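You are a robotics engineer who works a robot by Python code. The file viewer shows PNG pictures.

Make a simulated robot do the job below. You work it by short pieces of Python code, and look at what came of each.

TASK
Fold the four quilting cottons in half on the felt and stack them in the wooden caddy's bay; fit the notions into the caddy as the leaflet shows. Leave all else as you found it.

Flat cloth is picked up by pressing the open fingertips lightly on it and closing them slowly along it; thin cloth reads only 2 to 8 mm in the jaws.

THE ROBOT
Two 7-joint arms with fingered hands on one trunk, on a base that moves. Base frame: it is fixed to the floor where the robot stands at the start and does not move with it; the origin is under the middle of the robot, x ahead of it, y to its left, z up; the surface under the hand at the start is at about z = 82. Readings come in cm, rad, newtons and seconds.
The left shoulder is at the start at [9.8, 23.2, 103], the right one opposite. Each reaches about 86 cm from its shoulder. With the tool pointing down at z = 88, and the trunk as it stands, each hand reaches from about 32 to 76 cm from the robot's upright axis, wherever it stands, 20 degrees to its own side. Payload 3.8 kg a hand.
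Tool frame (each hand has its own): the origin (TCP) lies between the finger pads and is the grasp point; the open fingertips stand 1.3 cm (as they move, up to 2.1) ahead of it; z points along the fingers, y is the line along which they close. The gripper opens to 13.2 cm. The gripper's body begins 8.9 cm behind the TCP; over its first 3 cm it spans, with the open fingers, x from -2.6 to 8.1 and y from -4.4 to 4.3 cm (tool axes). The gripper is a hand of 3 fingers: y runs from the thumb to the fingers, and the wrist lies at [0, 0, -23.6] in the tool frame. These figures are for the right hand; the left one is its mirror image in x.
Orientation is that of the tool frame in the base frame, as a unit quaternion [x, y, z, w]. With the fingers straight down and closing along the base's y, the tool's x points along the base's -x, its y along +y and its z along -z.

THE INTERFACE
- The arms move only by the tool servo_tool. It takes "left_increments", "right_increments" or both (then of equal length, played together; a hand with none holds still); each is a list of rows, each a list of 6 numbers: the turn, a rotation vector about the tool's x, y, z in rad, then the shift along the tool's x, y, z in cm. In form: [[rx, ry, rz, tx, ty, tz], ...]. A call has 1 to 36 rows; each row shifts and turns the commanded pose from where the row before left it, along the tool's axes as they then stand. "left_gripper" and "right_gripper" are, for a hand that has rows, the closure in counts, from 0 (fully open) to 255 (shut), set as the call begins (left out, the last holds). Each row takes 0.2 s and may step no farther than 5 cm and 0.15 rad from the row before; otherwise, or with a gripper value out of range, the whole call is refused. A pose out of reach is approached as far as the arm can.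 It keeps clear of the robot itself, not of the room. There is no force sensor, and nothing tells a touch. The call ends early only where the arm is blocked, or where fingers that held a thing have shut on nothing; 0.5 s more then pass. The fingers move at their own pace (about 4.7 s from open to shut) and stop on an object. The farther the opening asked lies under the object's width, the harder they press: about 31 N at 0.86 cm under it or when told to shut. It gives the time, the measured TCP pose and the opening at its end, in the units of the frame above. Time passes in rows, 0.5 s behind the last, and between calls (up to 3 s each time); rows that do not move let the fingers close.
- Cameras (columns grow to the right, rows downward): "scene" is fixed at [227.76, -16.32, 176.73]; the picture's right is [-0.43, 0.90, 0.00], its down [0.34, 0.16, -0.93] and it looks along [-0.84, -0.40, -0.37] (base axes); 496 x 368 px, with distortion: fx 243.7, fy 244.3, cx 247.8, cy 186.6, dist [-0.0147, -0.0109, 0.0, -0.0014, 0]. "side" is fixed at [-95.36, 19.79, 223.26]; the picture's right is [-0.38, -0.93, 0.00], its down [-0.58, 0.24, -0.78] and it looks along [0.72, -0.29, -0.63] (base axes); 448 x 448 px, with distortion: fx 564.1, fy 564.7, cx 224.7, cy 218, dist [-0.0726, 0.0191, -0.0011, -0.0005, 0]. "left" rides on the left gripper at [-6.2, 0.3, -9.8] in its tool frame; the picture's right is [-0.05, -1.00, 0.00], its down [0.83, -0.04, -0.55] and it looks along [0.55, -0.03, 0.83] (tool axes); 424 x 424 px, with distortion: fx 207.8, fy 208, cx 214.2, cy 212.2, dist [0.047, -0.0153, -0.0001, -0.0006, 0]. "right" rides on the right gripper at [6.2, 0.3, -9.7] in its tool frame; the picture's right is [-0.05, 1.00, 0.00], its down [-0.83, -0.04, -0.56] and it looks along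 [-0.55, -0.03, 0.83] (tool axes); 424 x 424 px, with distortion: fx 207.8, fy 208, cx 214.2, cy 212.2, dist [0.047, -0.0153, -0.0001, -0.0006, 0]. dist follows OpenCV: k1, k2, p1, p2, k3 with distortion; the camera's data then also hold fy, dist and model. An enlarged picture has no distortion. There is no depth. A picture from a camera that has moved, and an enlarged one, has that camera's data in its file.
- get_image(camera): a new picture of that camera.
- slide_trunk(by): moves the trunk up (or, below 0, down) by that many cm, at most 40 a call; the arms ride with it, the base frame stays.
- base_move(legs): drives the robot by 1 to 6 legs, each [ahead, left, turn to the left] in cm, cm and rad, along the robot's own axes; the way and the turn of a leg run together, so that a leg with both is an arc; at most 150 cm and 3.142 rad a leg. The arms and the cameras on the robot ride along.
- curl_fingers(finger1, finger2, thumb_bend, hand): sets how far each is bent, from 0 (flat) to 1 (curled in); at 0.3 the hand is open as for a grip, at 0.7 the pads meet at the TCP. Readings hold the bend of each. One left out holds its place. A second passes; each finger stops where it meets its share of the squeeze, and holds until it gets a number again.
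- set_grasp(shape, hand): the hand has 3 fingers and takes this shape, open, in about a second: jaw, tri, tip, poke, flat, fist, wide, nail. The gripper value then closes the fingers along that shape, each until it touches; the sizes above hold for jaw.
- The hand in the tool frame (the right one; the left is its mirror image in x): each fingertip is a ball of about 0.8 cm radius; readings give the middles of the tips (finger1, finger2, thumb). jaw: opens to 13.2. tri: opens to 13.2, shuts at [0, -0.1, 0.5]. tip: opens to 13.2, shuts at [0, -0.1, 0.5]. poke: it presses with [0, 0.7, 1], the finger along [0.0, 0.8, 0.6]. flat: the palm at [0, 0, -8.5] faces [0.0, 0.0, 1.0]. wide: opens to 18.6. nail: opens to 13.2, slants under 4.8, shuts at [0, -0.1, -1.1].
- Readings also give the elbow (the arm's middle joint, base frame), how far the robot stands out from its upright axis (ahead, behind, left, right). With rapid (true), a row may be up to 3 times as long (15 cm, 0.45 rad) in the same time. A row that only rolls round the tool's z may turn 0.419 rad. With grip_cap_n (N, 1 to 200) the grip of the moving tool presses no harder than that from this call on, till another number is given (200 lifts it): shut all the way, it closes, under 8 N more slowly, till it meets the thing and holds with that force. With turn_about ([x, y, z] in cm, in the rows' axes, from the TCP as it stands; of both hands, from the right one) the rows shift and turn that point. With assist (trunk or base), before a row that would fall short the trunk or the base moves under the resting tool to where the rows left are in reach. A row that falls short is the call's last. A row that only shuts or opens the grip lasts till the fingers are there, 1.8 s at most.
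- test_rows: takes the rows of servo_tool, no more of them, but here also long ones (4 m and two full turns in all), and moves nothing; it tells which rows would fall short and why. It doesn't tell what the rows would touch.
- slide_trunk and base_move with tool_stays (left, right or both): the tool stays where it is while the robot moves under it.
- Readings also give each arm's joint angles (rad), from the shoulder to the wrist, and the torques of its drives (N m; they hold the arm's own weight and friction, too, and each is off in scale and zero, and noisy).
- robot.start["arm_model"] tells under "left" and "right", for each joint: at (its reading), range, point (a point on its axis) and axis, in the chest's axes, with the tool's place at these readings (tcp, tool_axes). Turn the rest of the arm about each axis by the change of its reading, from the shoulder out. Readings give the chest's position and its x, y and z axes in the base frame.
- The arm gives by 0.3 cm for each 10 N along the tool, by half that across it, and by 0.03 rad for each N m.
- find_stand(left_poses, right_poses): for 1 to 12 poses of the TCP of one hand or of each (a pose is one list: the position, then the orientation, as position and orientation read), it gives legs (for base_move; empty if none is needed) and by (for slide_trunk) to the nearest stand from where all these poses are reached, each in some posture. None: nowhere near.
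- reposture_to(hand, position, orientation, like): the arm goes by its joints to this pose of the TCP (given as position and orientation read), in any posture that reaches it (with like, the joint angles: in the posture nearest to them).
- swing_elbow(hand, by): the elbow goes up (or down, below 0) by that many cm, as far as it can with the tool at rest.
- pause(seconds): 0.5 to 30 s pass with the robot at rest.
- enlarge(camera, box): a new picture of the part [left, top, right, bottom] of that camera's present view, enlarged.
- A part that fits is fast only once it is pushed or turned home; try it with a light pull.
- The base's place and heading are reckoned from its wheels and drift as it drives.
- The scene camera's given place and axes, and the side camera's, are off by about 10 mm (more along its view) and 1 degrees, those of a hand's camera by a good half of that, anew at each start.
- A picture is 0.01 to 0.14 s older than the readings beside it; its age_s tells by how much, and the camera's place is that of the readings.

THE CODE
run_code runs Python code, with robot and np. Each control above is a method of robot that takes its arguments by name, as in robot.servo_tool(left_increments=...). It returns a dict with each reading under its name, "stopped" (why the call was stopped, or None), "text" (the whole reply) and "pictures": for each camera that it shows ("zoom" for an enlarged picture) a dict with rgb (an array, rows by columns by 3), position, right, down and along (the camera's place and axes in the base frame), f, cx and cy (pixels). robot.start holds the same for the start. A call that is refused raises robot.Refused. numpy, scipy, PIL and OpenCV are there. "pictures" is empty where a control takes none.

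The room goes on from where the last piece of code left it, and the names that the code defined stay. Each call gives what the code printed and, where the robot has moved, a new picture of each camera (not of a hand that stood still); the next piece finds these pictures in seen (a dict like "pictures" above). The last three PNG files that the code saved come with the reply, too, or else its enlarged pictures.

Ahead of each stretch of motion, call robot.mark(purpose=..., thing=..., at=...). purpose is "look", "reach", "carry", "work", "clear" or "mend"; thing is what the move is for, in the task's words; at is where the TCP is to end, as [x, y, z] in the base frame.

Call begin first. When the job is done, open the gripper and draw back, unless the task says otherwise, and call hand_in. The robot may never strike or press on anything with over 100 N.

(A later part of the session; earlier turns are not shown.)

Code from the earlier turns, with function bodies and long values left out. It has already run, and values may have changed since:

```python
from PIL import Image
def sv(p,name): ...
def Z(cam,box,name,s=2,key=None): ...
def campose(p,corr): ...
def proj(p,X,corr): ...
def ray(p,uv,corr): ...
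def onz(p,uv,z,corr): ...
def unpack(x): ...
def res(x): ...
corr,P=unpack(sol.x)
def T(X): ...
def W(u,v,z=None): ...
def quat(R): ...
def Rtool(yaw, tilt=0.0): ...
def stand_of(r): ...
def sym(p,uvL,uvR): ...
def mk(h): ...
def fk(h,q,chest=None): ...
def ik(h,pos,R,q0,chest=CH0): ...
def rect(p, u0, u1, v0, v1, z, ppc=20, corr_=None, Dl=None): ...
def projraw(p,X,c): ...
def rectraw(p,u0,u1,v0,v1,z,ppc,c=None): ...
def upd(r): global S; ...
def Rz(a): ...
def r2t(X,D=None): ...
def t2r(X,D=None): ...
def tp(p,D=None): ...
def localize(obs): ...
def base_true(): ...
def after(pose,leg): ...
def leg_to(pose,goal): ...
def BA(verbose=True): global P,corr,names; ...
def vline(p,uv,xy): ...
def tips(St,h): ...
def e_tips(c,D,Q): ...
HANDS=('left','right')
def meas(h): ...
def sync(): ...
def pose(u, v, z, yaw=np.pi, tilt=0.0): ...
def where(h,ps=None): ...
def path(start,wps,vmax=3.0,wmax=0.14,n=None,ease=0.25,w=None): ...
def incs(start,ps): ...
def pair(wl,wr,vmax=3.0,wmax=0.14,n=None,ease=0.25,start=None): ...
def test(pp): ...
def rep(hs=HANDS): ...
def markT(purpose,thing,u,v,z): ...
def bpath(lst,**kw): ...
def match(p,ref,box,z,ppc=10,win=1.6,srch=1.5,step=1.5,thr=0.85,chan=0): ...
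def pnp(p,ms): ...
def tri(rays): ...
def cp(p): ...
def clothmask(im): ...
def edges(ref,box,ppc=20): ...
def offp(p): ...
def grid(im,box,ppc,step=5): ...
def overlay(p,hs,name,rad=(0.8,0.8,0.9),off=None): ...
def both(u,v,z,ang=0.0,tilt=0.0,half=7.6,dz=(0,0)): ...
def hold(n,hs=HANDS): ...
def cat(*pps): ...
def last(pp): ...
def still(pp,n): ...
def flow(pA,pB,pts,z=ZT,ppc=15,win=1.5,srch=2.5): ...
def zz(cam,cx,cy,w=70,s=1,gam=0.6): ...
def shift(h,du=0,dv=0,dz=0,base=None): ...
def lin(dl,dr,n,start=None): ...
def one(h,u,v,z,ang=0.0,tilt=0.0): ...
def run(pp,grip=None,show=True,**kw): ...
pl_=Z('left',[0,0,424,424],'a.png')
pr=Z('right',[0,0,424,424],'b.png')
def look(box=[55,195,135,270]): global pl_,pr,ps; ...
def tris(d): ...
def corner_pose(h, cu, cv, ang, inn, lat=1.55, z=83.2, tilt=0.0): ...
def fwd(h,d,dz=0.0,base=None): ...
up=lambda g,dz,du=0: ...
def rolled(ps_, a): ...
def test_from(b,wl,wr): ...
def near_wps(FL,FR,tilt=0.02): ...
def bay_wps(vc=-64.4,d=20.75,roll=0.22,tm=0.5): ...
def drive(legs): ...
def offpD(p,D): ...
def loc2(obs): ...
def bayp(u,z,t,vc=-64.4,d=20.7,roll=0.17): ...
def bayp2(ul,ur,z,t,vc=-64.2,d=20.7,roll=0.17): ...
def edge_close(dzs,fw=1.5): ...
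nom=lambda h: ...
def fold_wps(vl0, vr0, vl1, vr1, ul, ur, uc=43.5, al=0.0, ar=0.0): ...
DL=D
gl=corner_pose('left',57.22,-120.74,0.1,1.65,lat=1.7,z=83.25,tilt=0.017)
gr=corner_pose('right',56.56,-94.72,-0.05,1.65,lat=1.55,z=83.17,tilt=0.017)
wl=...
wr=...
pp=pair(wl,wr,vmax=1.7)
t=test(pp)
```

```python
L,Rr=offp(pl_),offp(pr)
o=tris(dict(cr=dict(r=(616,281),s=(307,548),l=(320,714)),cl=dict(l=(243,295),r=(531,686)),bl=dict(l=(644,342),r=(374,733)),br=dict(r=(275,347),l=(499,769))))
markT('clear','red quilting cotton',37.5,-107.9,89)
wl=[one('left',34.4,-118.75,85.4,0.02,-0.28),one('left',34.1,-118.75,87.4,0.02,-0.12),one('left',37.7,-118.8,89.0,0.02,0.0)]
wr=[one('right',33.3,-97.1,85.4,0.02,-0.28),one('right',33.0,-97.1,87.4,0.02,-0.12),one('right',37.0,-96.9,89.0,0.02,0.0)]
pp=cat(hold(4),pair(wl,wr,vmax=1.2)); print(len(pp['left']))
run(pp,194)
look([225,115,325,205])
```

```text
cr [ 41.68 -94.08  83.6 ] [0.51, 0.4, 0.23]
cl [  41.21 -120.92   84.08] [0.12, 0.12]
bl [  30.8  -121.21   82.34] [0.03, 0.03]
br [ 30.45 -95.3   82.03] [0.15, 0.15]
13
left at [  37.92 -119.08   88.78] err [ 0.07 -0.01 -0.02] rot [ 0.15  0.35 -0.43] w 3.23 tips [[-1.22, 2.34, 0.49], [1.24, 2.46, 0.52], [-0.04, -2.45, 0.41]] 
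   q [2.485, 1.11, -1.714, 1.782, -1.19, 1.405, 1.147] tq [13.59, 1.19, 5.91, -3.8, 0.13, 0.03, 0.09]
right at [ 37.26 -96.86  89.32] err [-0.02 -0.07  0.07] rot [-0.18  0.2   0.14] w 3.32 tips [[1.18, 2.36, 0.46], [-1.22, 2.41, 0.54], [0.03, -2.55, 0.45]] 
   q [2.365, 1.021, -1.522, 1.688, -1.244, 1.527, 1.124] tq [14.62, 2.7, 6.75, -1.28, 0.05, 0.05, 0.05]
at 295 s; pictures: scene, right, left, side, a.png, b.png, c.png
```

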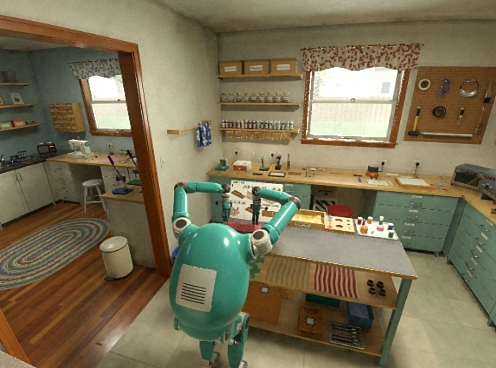

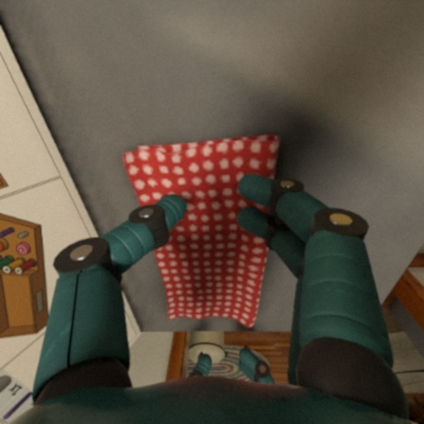

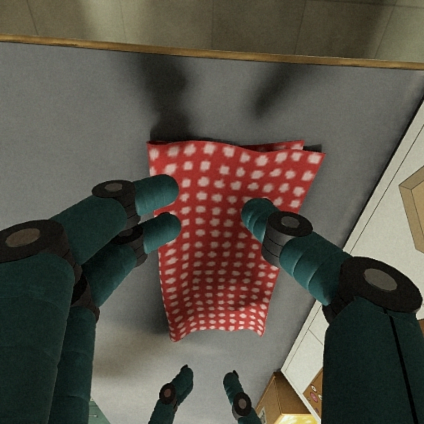

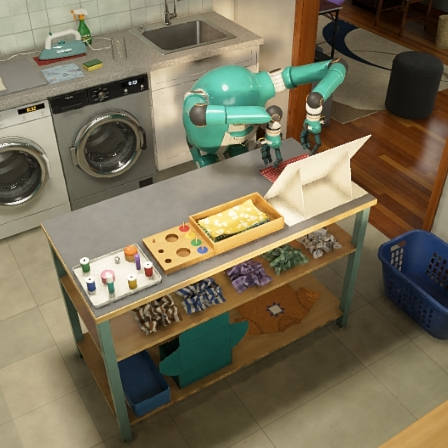

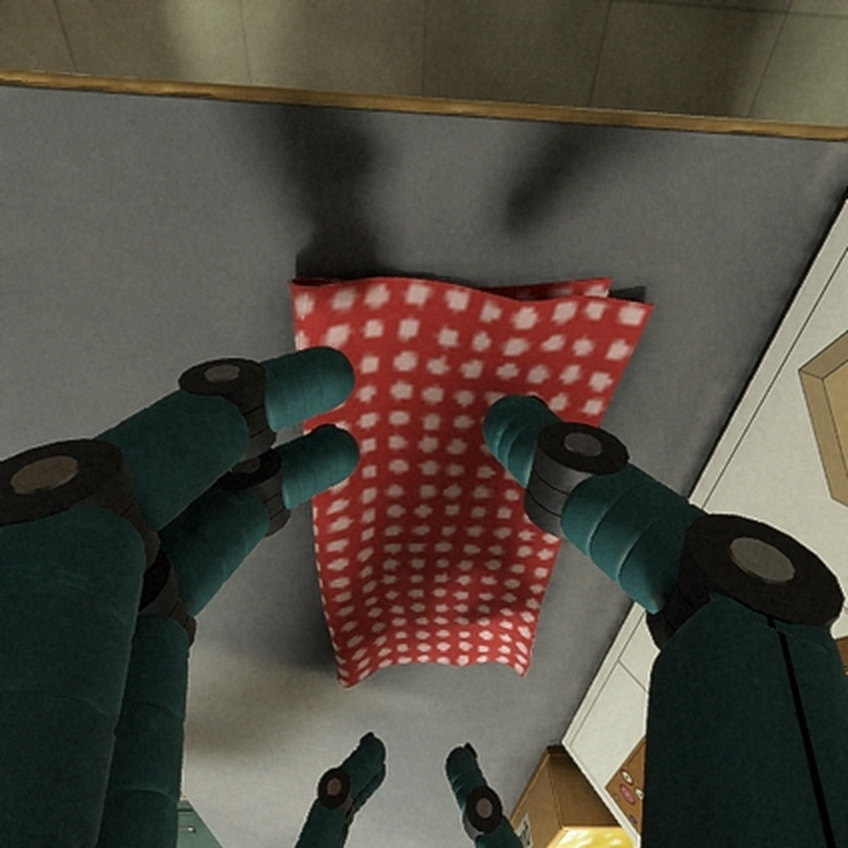

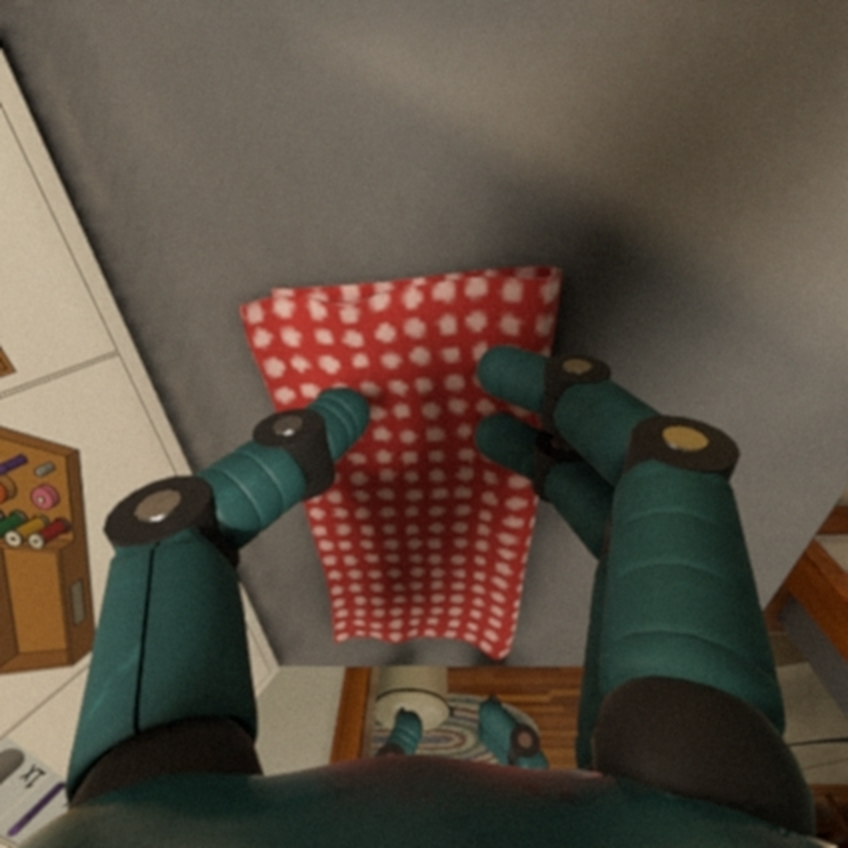

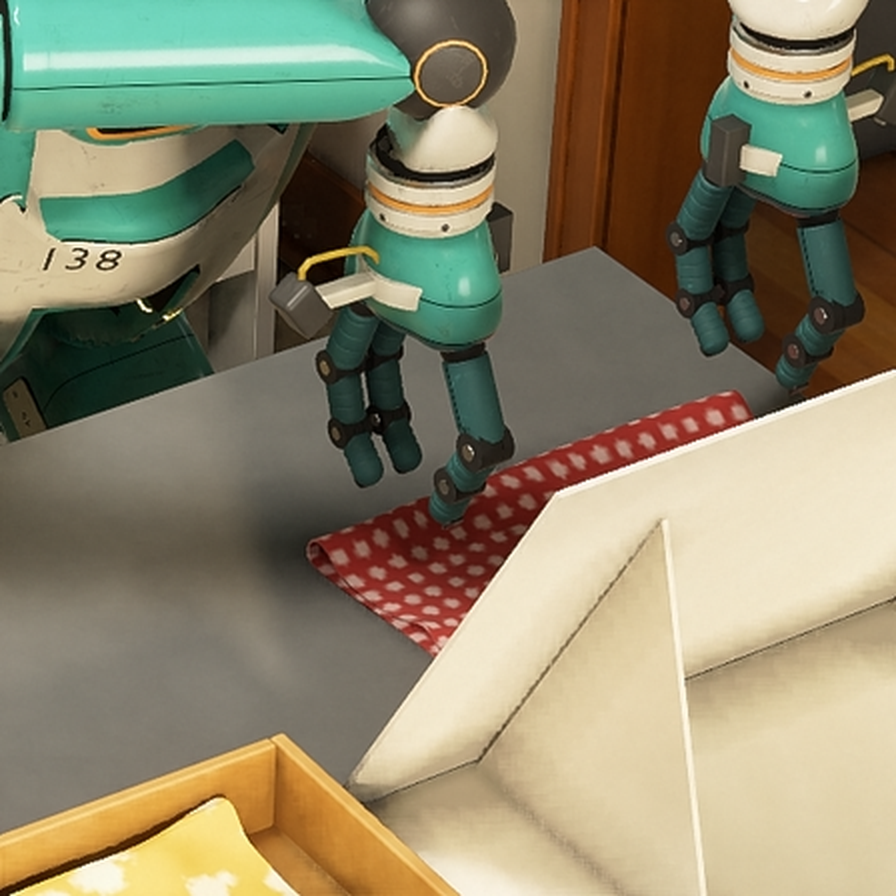

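```python
L,Rr=offp(pl_),offp(pr)
o=tris(dict(cr=dict(r=(563,270),s=(307,548),l=(343,684)),cl=dict(l=(289,282),r=(505,659),s=(739,391)),tl=dict(l=(654,305),r=(336,642)),tr=dict(r=(239,307),l=(527,677))))
print('under-left',T(onz(L,(611,279),82.12,corr)),'under-right',T(onz(Rr,(272,290),82.12,corr)))
for uv in [(289,282),(294,340),(305,440),(316,540)]: print('l',uv,T(onz(L,uv,83.6,corr)))
for uv in [(563,270),(557,320),(552,355),(537,510)]: print('r',uv,T(onz(Rr,uv,83.1,corr)))
```

```text
cr [ 41.96 -94.11  83.31] [0.3, 0.22, 0.2]
cl [  41.79 -120.88   83.8 ] [0.22, 0.14, 0.21]
tl [  29.49 -120.42   82.85] [0.04, 0.04]
tr [ 29.54 -95.38  83.34] [0.07, 0.07]
under-left [  30.92 -121.05   82.12] under-right [ 30.61 -95.09  82.12]
l (289, 282) [  42.06 -120.76   83.6 ]
l (294, 340) [  42.13 -118.76   83.6 ]
l (305, 440) [  42.19 -114.44   83.6 ]
l (316, 540) [  42.26 -108.51   83.6 ]
r (563, 270) [ 42.24 -94.4   83.1 ]
r (557, 320) [ 42.27 -96.37  83.1 ]
r (552, 355) [ 42.27 -97.91  83.1 ]
r (537, 510) [  42.62 -107.07   83.1 ]
at 295 s; pictures: none, as the robot has not moved
```

```python
gl=corner_pose('left',42.12,-120.8,0.0,1.3,lat=1.9,z=83.25,tilt=0.035)
gr=corner_pose('right',42.25,-94.38,0.0,1.3,lat=1.9,z=83.2,tilt=0.035)
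pp=pair([up(gl,3.2,-0.1),gl],[up(gr,3.2,-0.1),gr],vmax=1.6)
print(len(pp['left']),test(pp))
markT('reach','folded red quilting cotton',40.9,-107.6,83.3)
run(pp)
look([225,115,325,205])
```

```text
7 every row is in reach
left fingertips at the last pose, as now bent (base frame): [[110.1, -97.2, 82.4], [109.5, -94.9, 82.4], [105.1, -97.2, 82.7]]
right fingertips at the last pose, as now bent (base frame): [[104.0, -72.6, 82.9], [104.6, -74.9, 82.9], [99.5, -75.0, 83.2]]
left at [  40.98 -119.17   83.14] err [ 0.02 -0.02  0.09] rot [ 0.29 -0.01  0.07] w 3.23 tips [[-1.22, 2.34, 0.49], [1.18, 2.3, 0.55], [-0.04, -2.45, 0.41]] 
   q [2.435, 1.14, -1.772, 1.977, -1.318, 1.265, 1.283] tq [11.93, 0.23, 5.61, -3.08, 0.06, -0.09, 0.08]
right at [ 41.23 -96.23  83.57] err [-0.01 -0.05  0.12] rot [ 0.03 -0.06 -0.18] w 3.33 tips [[1.18, 2.36, 0.46], [-1.22, 2.41, 0.54], [0.03, -2.55, 0.45]] 
   q [2.309, 1.086, -1.583, 1.934, -1.353, 1.386, 1.302] tq [12.3, 2.02, 6.15, -0.88, 0.13, -0.03, 0.11]
at 297 s; pictures: scene, right, left, side, a.png, b.png, c.png
```

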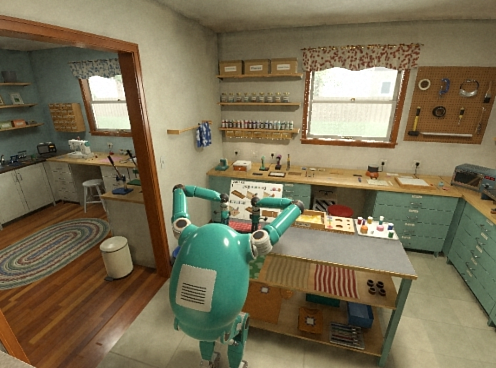

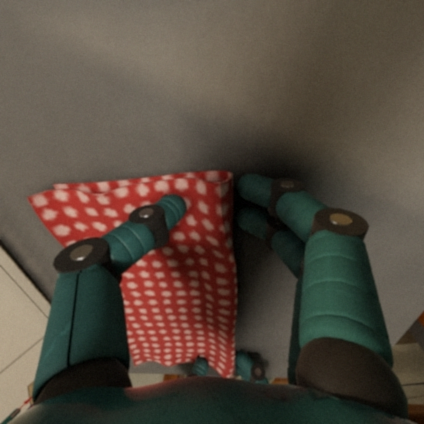

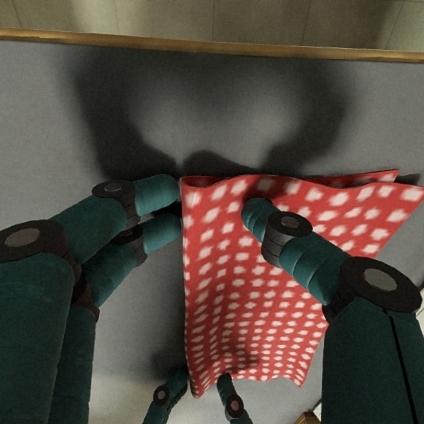

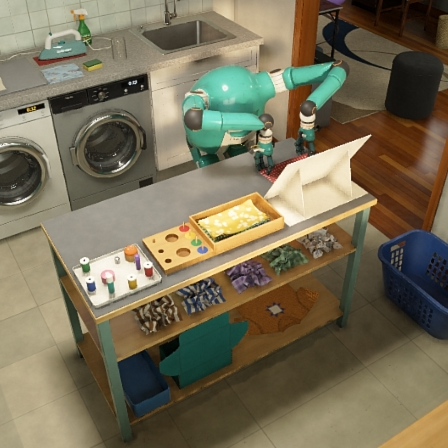

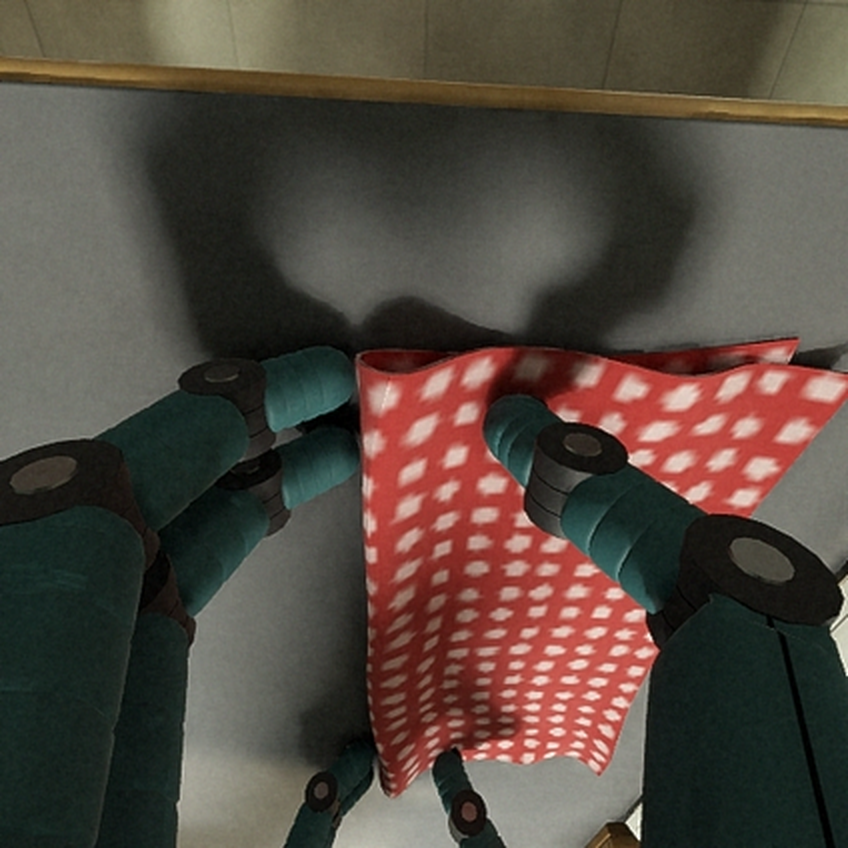

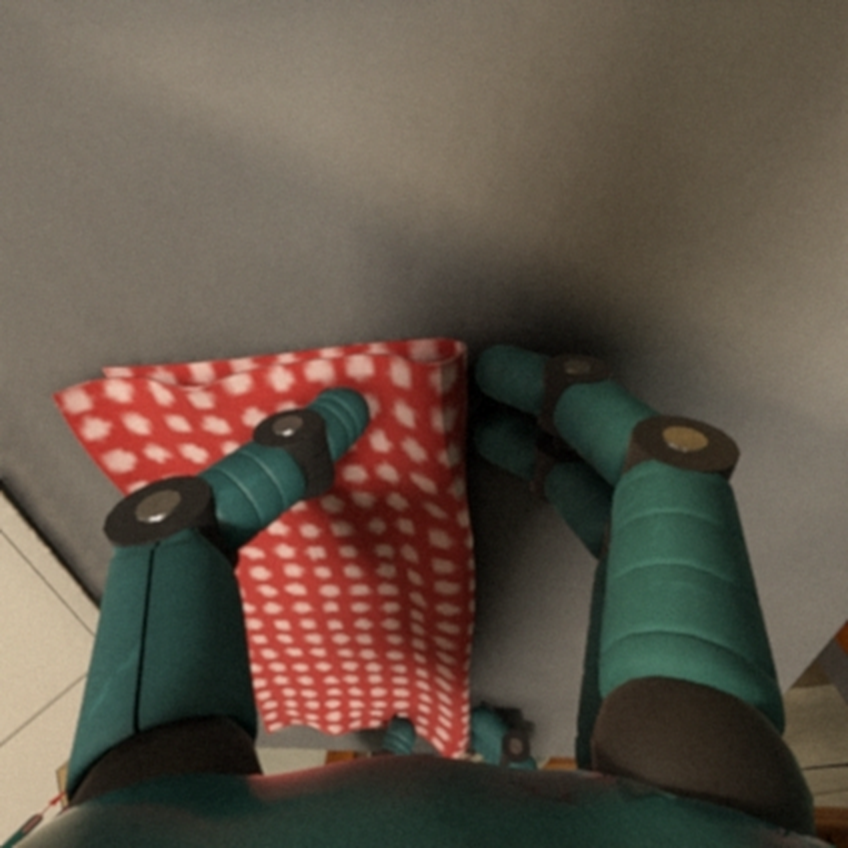

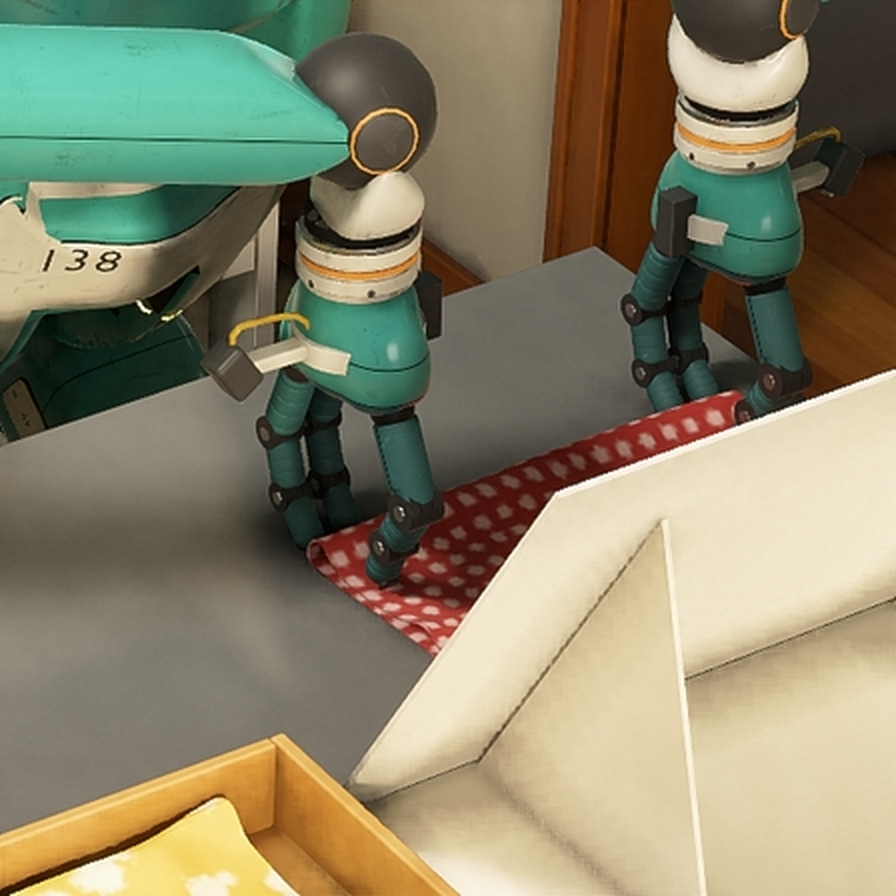

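```python
dzs={'left':-0.04,'right':-0.03}; fw={'left':0.8,'right':0.8}
pp={h:[fwd(h,fw[h]*min(1,(i+1)/5),dzs[h]) for i in range(7)] for h in HANDS}
run(pp,255)
pp=lin((0,0.4,4),(0,-0.4,4),5)
markT('carry','folded red quilting cotton',40.1,-107.6,87.3)
run(pp)
look([225,115,325,205])
```

```text
left at [  40.23 -119.17   83.22] err [ 0.06 -0.01  0.21] rot [0.34 0.24 0.06] w 0.0 tips [[-1.21, 0.58, 0.59], [1.23, 0.49, 0.59], [0.02, -1.38, 0.48]] 
   q [2.428, 1.133, -1.77, 1.951, -1.319, 1.265, 1.262] tq [11.31, 1.7, 4.38, -2.82, 0.06, 0.33, 0.06]
right at [ 40.54 -96.31  83.73] err [ 0.11 -0.1   0.31] rot [-0.04 -0.15  0.07] w 0.0 tips [[1.23, 0.9, 0.7], [-1.24, 1.15, 0.66], [0.06, -0.89, 0.46]] 
   q [2.307, 1.077, -1.58, 1.904, -1.349, 1.391, 1.279] tq [11.05, 2.74, 4.27, -1.23, -0.45, 0.22, 0.1]
left at [  40.21 -118.77   86.95] err [ 0.04 -0.01 -0.06] rot [ 0.3  -0.01  0.23] w 0.0 tips [[-1.27, 0.21, 0.4], [1.12, 0.3, 0.55], [0.0, -1.09, 0.42]] 
   q [2.48, 1.138, -1.723, 1.918, -1.248, 1.346, 1.239] tq [13.28, 0.72, 6.34, -3.65, 0.07, 0.19, 0.14]
right at [ 40.47 -96.59  87.53] err [ 0.02 -0.    0.11] rot [-0.04 -0.15 -0.18] w 0.0 tips [[1.21, 0.63, 0.58], [-1.19, 0.7, 0.36], [-0.01, -0.55, 0.34]] 
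   q [2.361, 1.08, -1.536, 1.873, -1.286, 1.463, 1.264] tq [13.28, 2.63, 6.22, -1.61, 0.08, 0.2, 0.06]
at 300 s; pictures: scene, right, left, side, a.png, b.png, c.png
```

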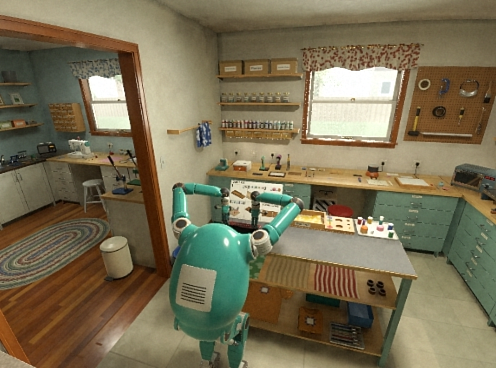

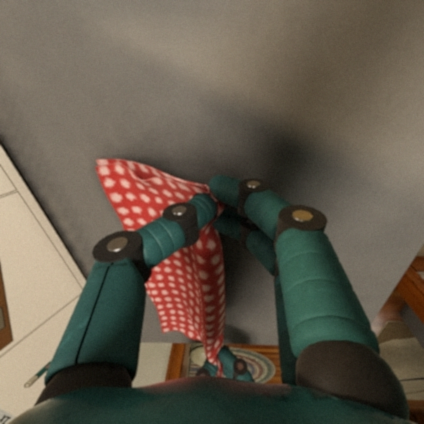

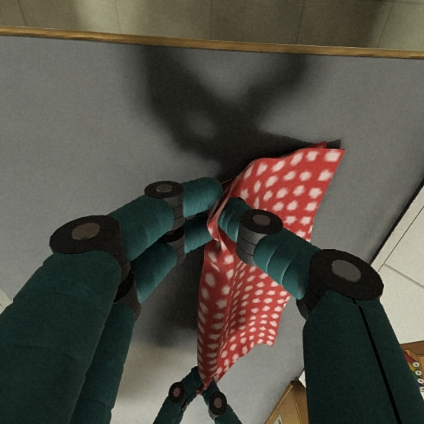

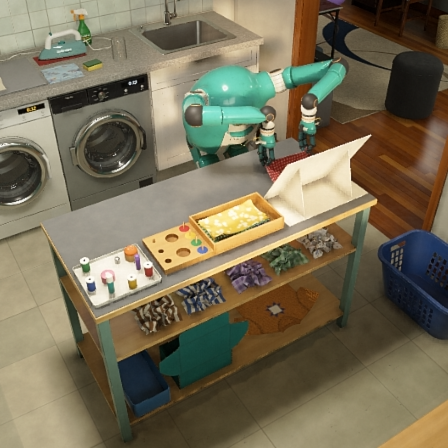

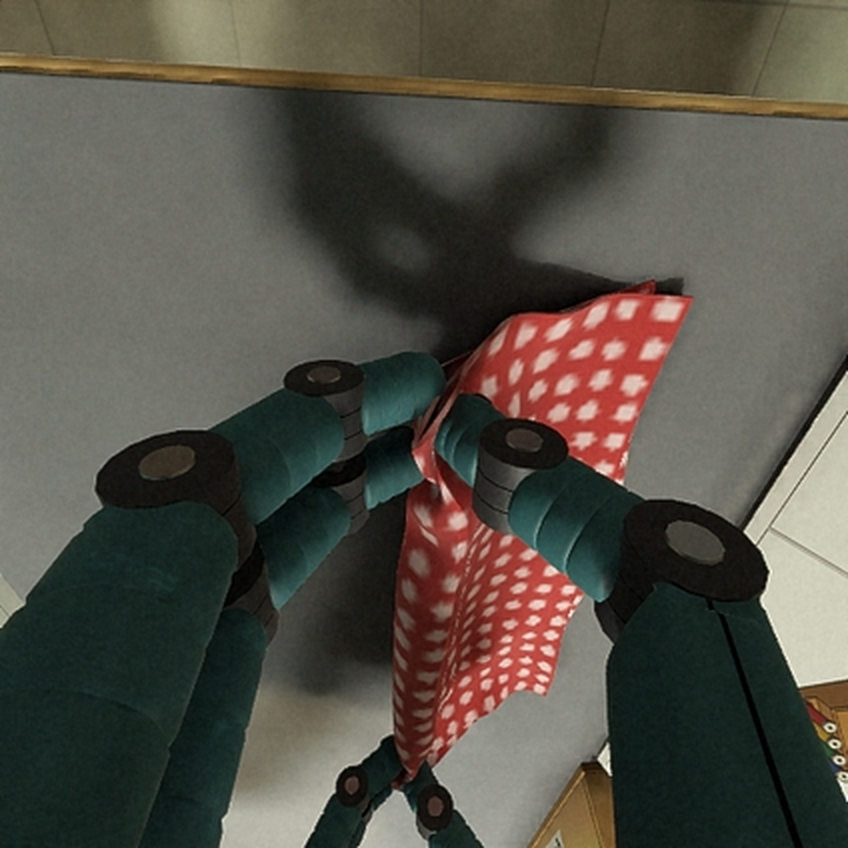

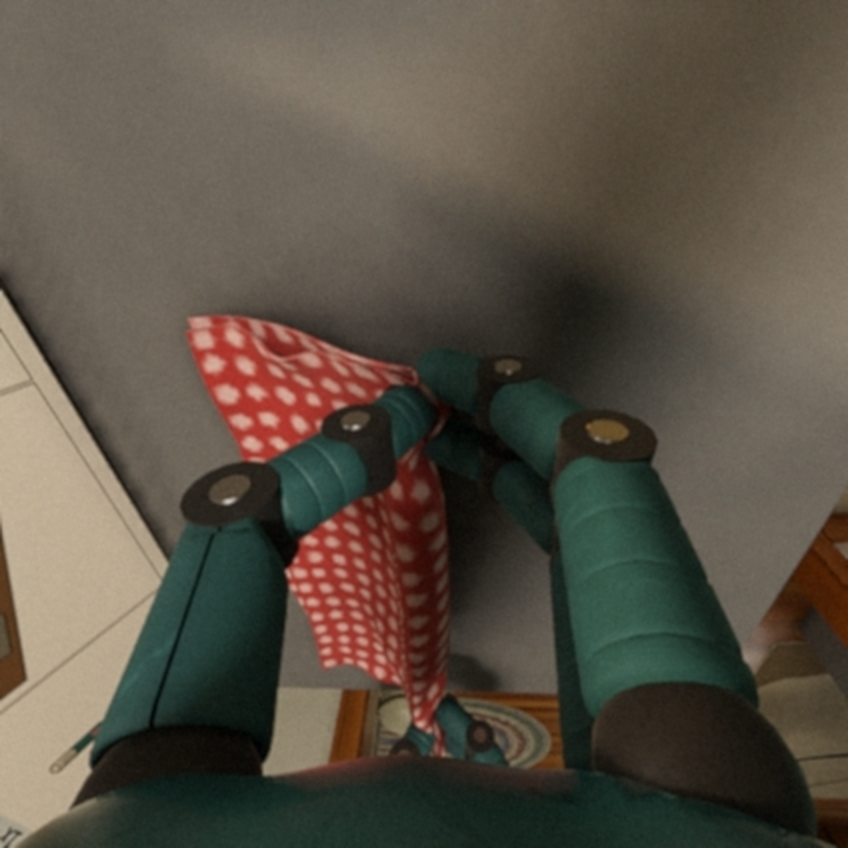

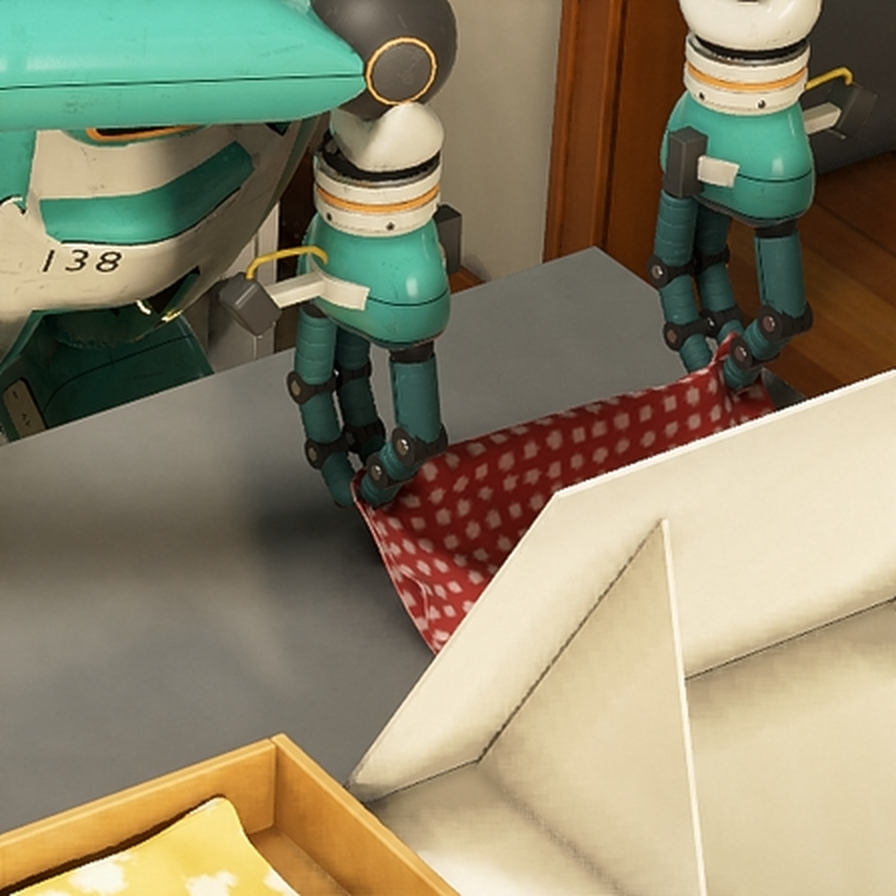

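```python
print(nom('left'),nom('right'))
wl=[one('left',38.3,-118.3,94,0,0.07),one('left',35.5,-118.0,102.5,0,0.12)]
wr=[one('right',38.4,-96.55,94,0,0.07),one('right',35.5,-96.3,102.5,0,0.12)]
pp=pair(wl,wr,vmax=2.2); print(len(pp['left']))
markT('carry','folded red quilting cotton',30.7,-63.3,102.5)
run(pp)
r=drive([leg_to(base_true(),(84.9,-63.0,-np.pi))]); sync()
look([140,150,270,280])
```

```text
[  40.02 -118.5    87.21] [ 40.15 -96.68  87.17]
11
left at [  35.65 -118.37  102.32] err [ 0.03 -0.11  0.02] rot [ 0.09 -0.   -0.07] w 0.0 tips [[-1.27, 0.21, 0.4], [1.12, 0.3, 0.55], [0.0, -1.09, 0.42]] 
   q [2.681, 1.072, -1.627, 1.569, -1.124, 1.621, 1.049] tq [12.96, -0.37, 5.48, -3.79, -0.09, 0.1, 0.03]
right at [ 35.76 -96.33 102.78] err [-0.01 -0.13  0.03] rot [ 0.   -0.03  0.09] w 0.0 tips [[1.21, 0.63, 0.58], [-1.19, 0.7, 0.36], [-0.01, -0.55, 0.34]] 
   q [2.578, 1.019, -1.452, 1.515, -1.189, 1.723, 1.063] tq [14.2, 1.56, 5.96, -2.23, -0.12, 0.11, 0.02]
None None (np.float64(84.47323837628542), np.float64(-63.0648869214982), np.float64(-3.136114990956816))
left at [ 30.89 -75.1  102.27] err [ 0.15  0.17 -0.03] rot [ 0.06  0.08 -0.32] w 0.0 tips [[-1.27, 0.21, 0.4], [1.12, 0.3, 0.55], [0.0, -1.09, 0.42]] 
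   q [2.681, 1.072, -1.627, 1.569, -1.124, 1.621, 1.049] tq [13.1, 0.63, 5.76, -4.15, -0.03, 0.0, 0.07]
right at [ 30.67 -53.08 102.78] err [0.22 0.16 0.03] rot [-0.01 -0.11 -0.15] w 0.0 tips [[1.21, 0.63, 0.58], [-1.19, 0.7, 0.36], [-0.01, -0.55, 0.34]] 
   q [2.578, 1.021, -1.452, 1.518, -1.189, 1.723, 1.065] tq [13.72, 1.59, 5.91, -2.11, -0.06, 0.14, 0.09]
at 309 s; pictures: scene, right, left, side, a.png, b.png, c.png
```

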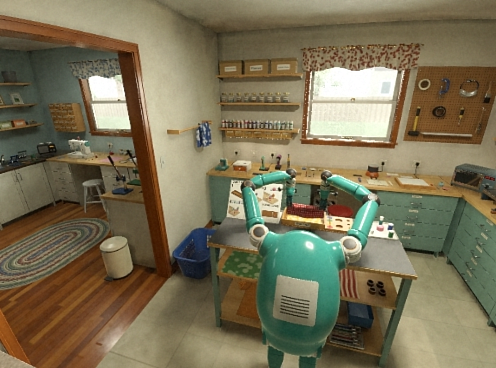

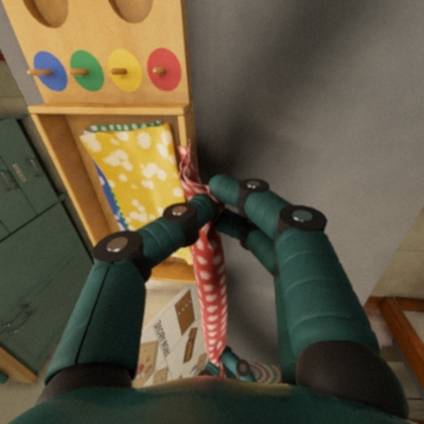

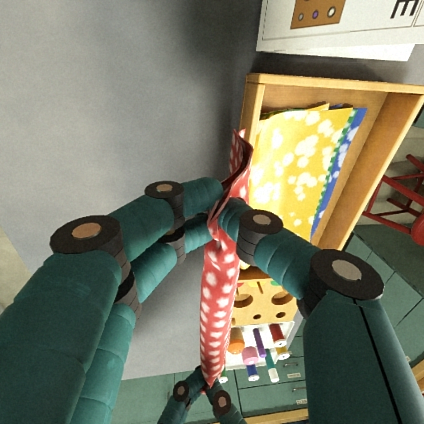

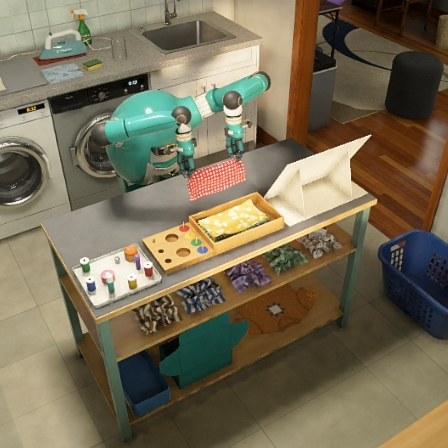

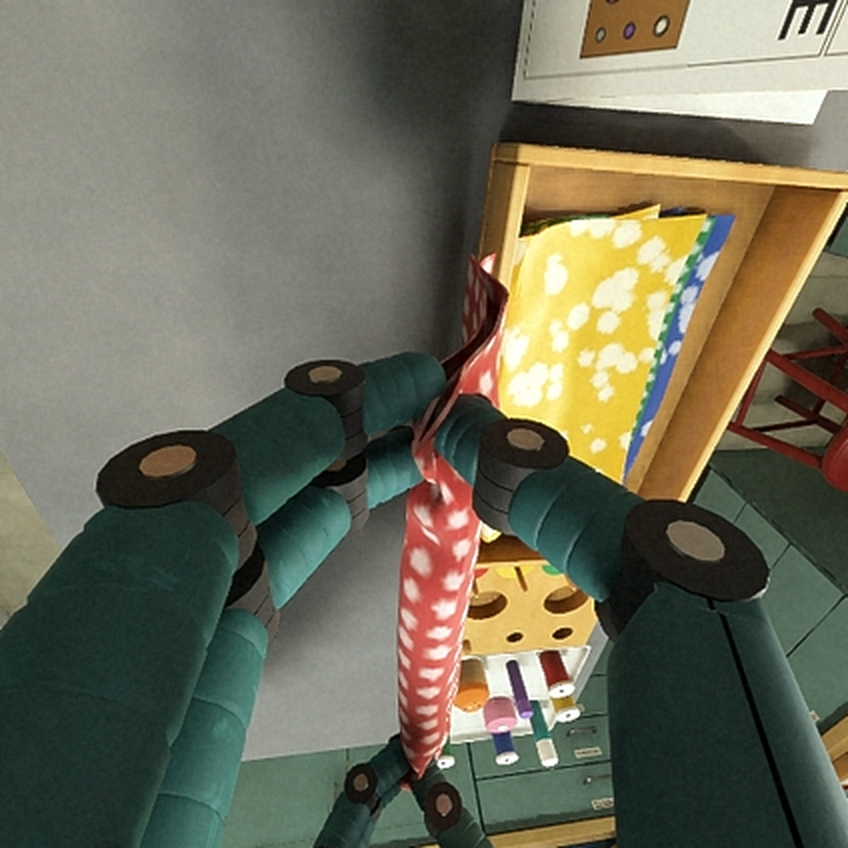

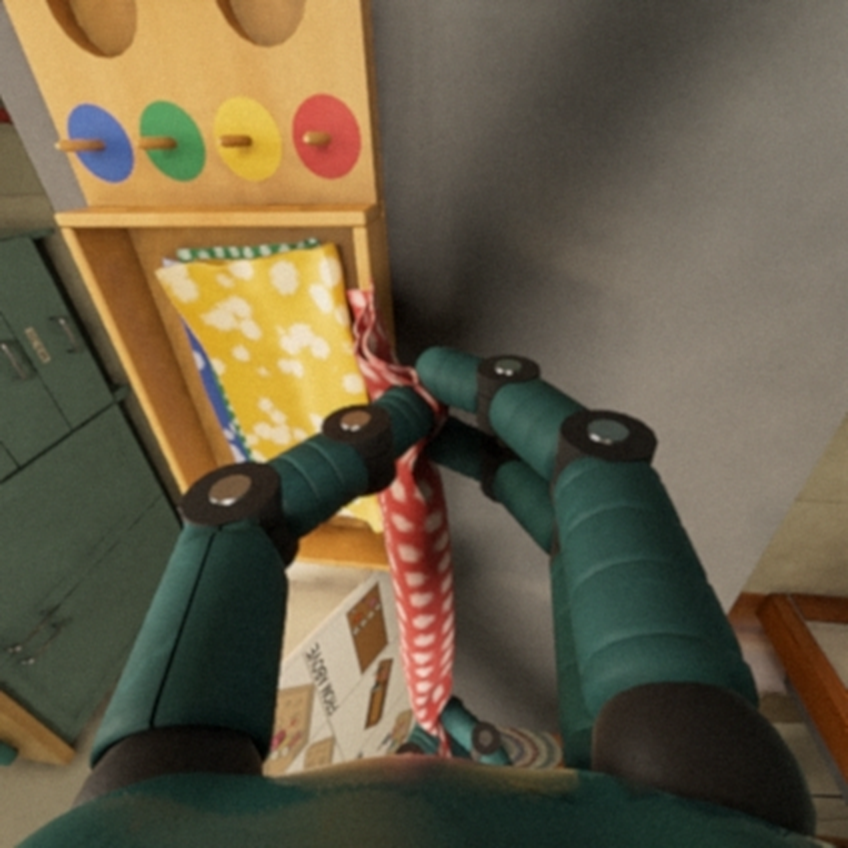

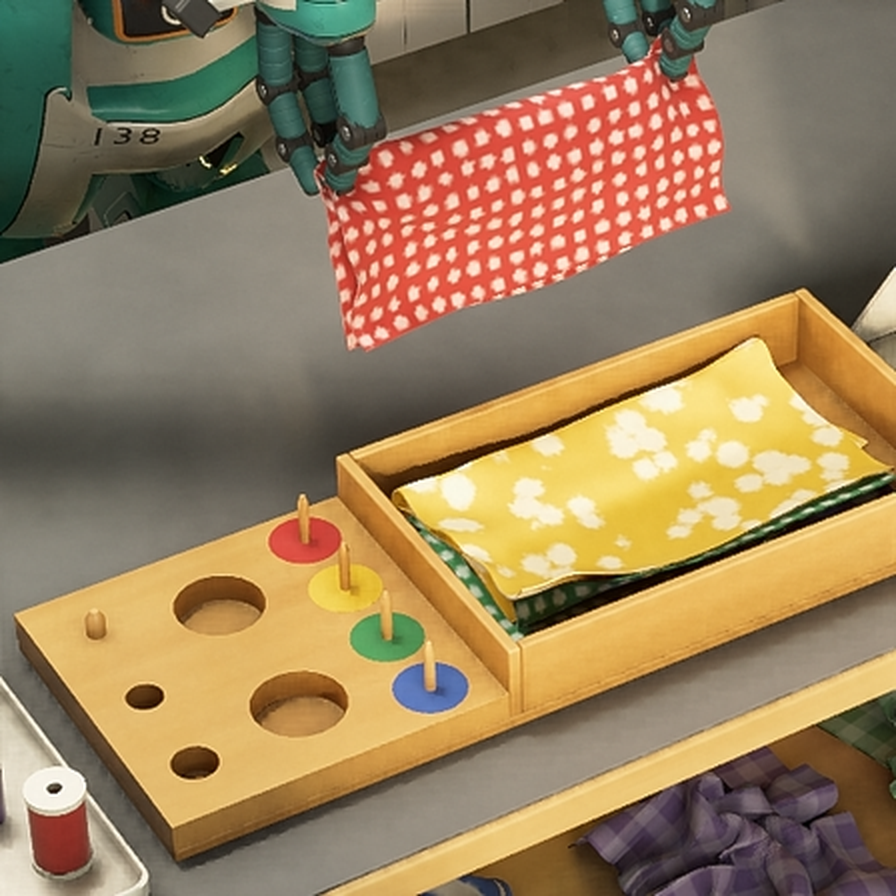

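```python
D=loc2([(pr,dict(d_r=(327,136),d_y=(248,138),d_g=(173,141),d_b=(100,143),p_b=(58,146),p_r=(309,139))),
        (pl_,dict(iFR=(531,166),lfB=(813,124),sp_b=(503,761),sp_r=(563,689),h_n=(514,637),h_g=(562,633)))])
print(D-DL); DL=D; print(base_true()); rep()
L,Rr=offp(pl_),offp(pr)
o=tris(dict(tl=dict(l=(495,253),s=(731,209)),tr=dict(r=(348,291),s=(368,351)),ur=dict(r=(373,287),s=(348,349)),ytr=dict(r=(156,274),s=(508,597))))
p,im=zz('side',222,232,56); Image.fromarray(im).resize((848,848),Image.LANCZOS).save('a.png')
p,im=zz('right',190,170,70); Image.fromarray(im).resize((848,848),Image.LANCZOS).save('b.png')
```

```text
res [-0.7  2.  -0.   1.7 -0.7  0.4 -0.1  0.1 -2.5 -1.8 -1.8  1.  -0.1 -1.  -3.9  0.5  2.1 -1.  -3.5  1.9 -1.6  0.4 -1.8  0.2]
[0.22 0.39 0.   0.  ]
(np.float64(84.77853078770588), np.float64(-62.46222831524848), np.float64(-3.131975164188164))
left at [ 31.24 -74.72 102.27] err [0. 0. 0.] rot [0. 0. 0.] w 0.0 tips [[-1.27, 0.21, 0.4], [1.12, 0.3, 0.55], [0.0, -1.09, 0.42]] 
   q [2.681, 1.072, -1.627, 1.569, -1.124, 1.621, 1.049] tq [13.1, 0.63, 5.76, -4.15, -0.03, 0.0, 0.07]
right at [ 30.93 -52.7  102.78] err [0. 0. 0.] rot [0. 0. 0.] w 0.0 tips [[1.21, 0.63, 0.58], [-1.19, 0.7, 0.36], [-0.01, -0.55, 0.34]] 
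   q [2.578, 1.021, -1.452, 1.518, -1.189, 1.723, 1.065] tq [13.72, 1.59, 5.91, -2.11, -0.06, 0.14, 0.09]
tl [ 27.06 -76.79  93.19] [0.01, 0.01]
tr [ 25.77 -51.75  93.48] [0.01, 0.01]
ur [ 26.99 -51.4   93.13] [0.27, 0.27]
ytr [ 10.71 -52.25  86.51] [0.52, 0.52]
at 309 s; pictures: a.png, b.png
```

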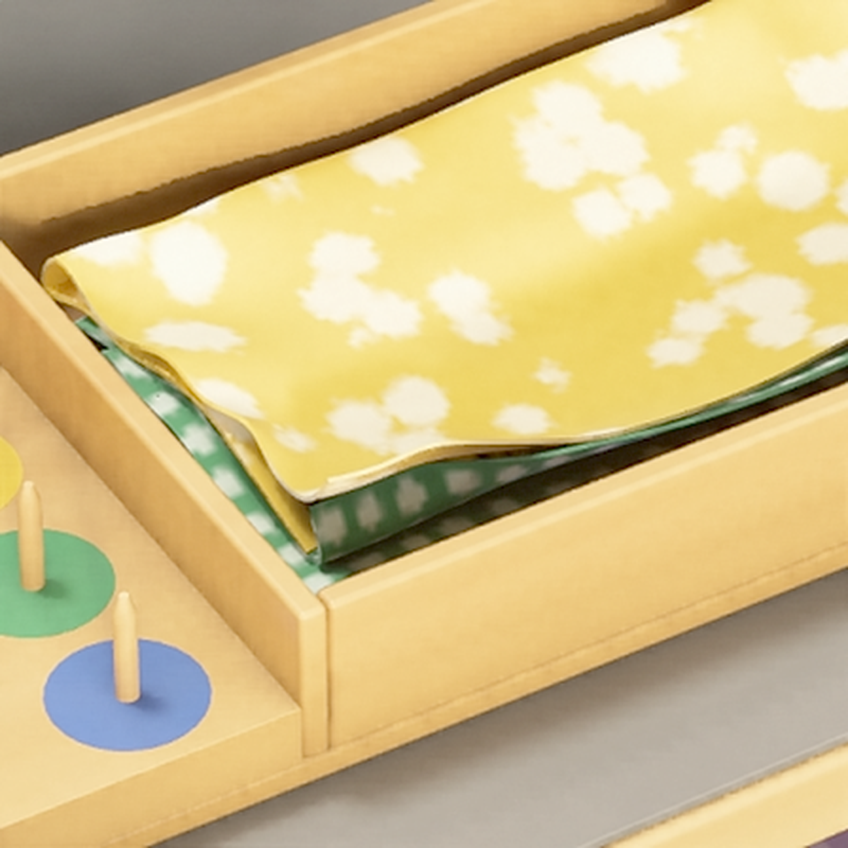

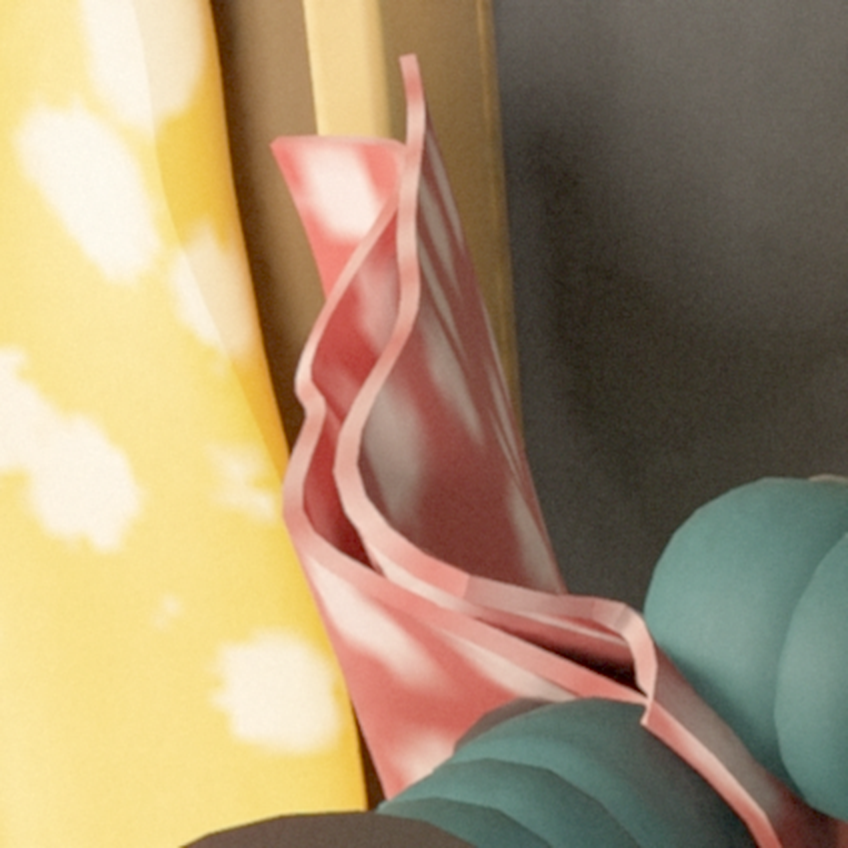

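```python
kw=dict(vc=-64.0,d=21.6)
ws=[bayp2(23,23,101.8,0.2,vc=-63.8,d=21.6,roll=0.11),bayp2(16.8,17.2,99.3,0.3,**kw),bayp2(15.6,16.3,96.3,0.33,**kw)]
pp=pair([w[0] for w in ws],[w[1] for w in ws],vmax=2.0); t=test(pp); print(len(pp['left']),t)
assert 'every row' in t
markT('carry','folded red quilting cotton',16,-64,96.3)
run(pp)
look([175,150,305,280])
```

```text
13 every row is in reach
left fingertips at the last pose, as now bent (base frame): [[72.1, -61.8, 95.9], [71.6, -59.5, 95.3], [70.6, -60.9, 96.1]]
right fingertips at the last pose, as now bent (base frame): [[67.2, -37.9, 95.8], [67.9, -40.2, 96.0], [66.6, -39.3, 96.4]]
left at [ 15.79 -74.98  96.12] err [0.02 0.07 0.02] rot [ 0.02 -0.08 -0.2 ] w 0.0 tips [[-1.27, 0.21, 0.4], [1.12, 0.3, 0.55], [0.0, -1.09, 0.42]] 
   q [2.517, 0.789, -1.716, 1.124, -1.449, 1.47, 0.791] tq [16.19, 2.55, 4.85, -3.85, -0.21, 0.1, 0.03]
right at [ 16.6  -53.02  96.54] err [-0.01  0.07 -0.01] rot [ 0.13  0.12 -0.18] w 0.0 tips [[1.21, 0.63, 0.58], [-1.19, 0.7, 0.36], [-0.01, -0.55, 0.34]] 
   q [2.428, 0.85, -1.515, 1.183, -1.475, 1.477, 0.867] tq [16.25, 3.65, 5.94, -1.3, -0.21, -0.02, 0.07]
at 312 s; pictures: scene, right, left, side, a.png, b.png, c.png
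```

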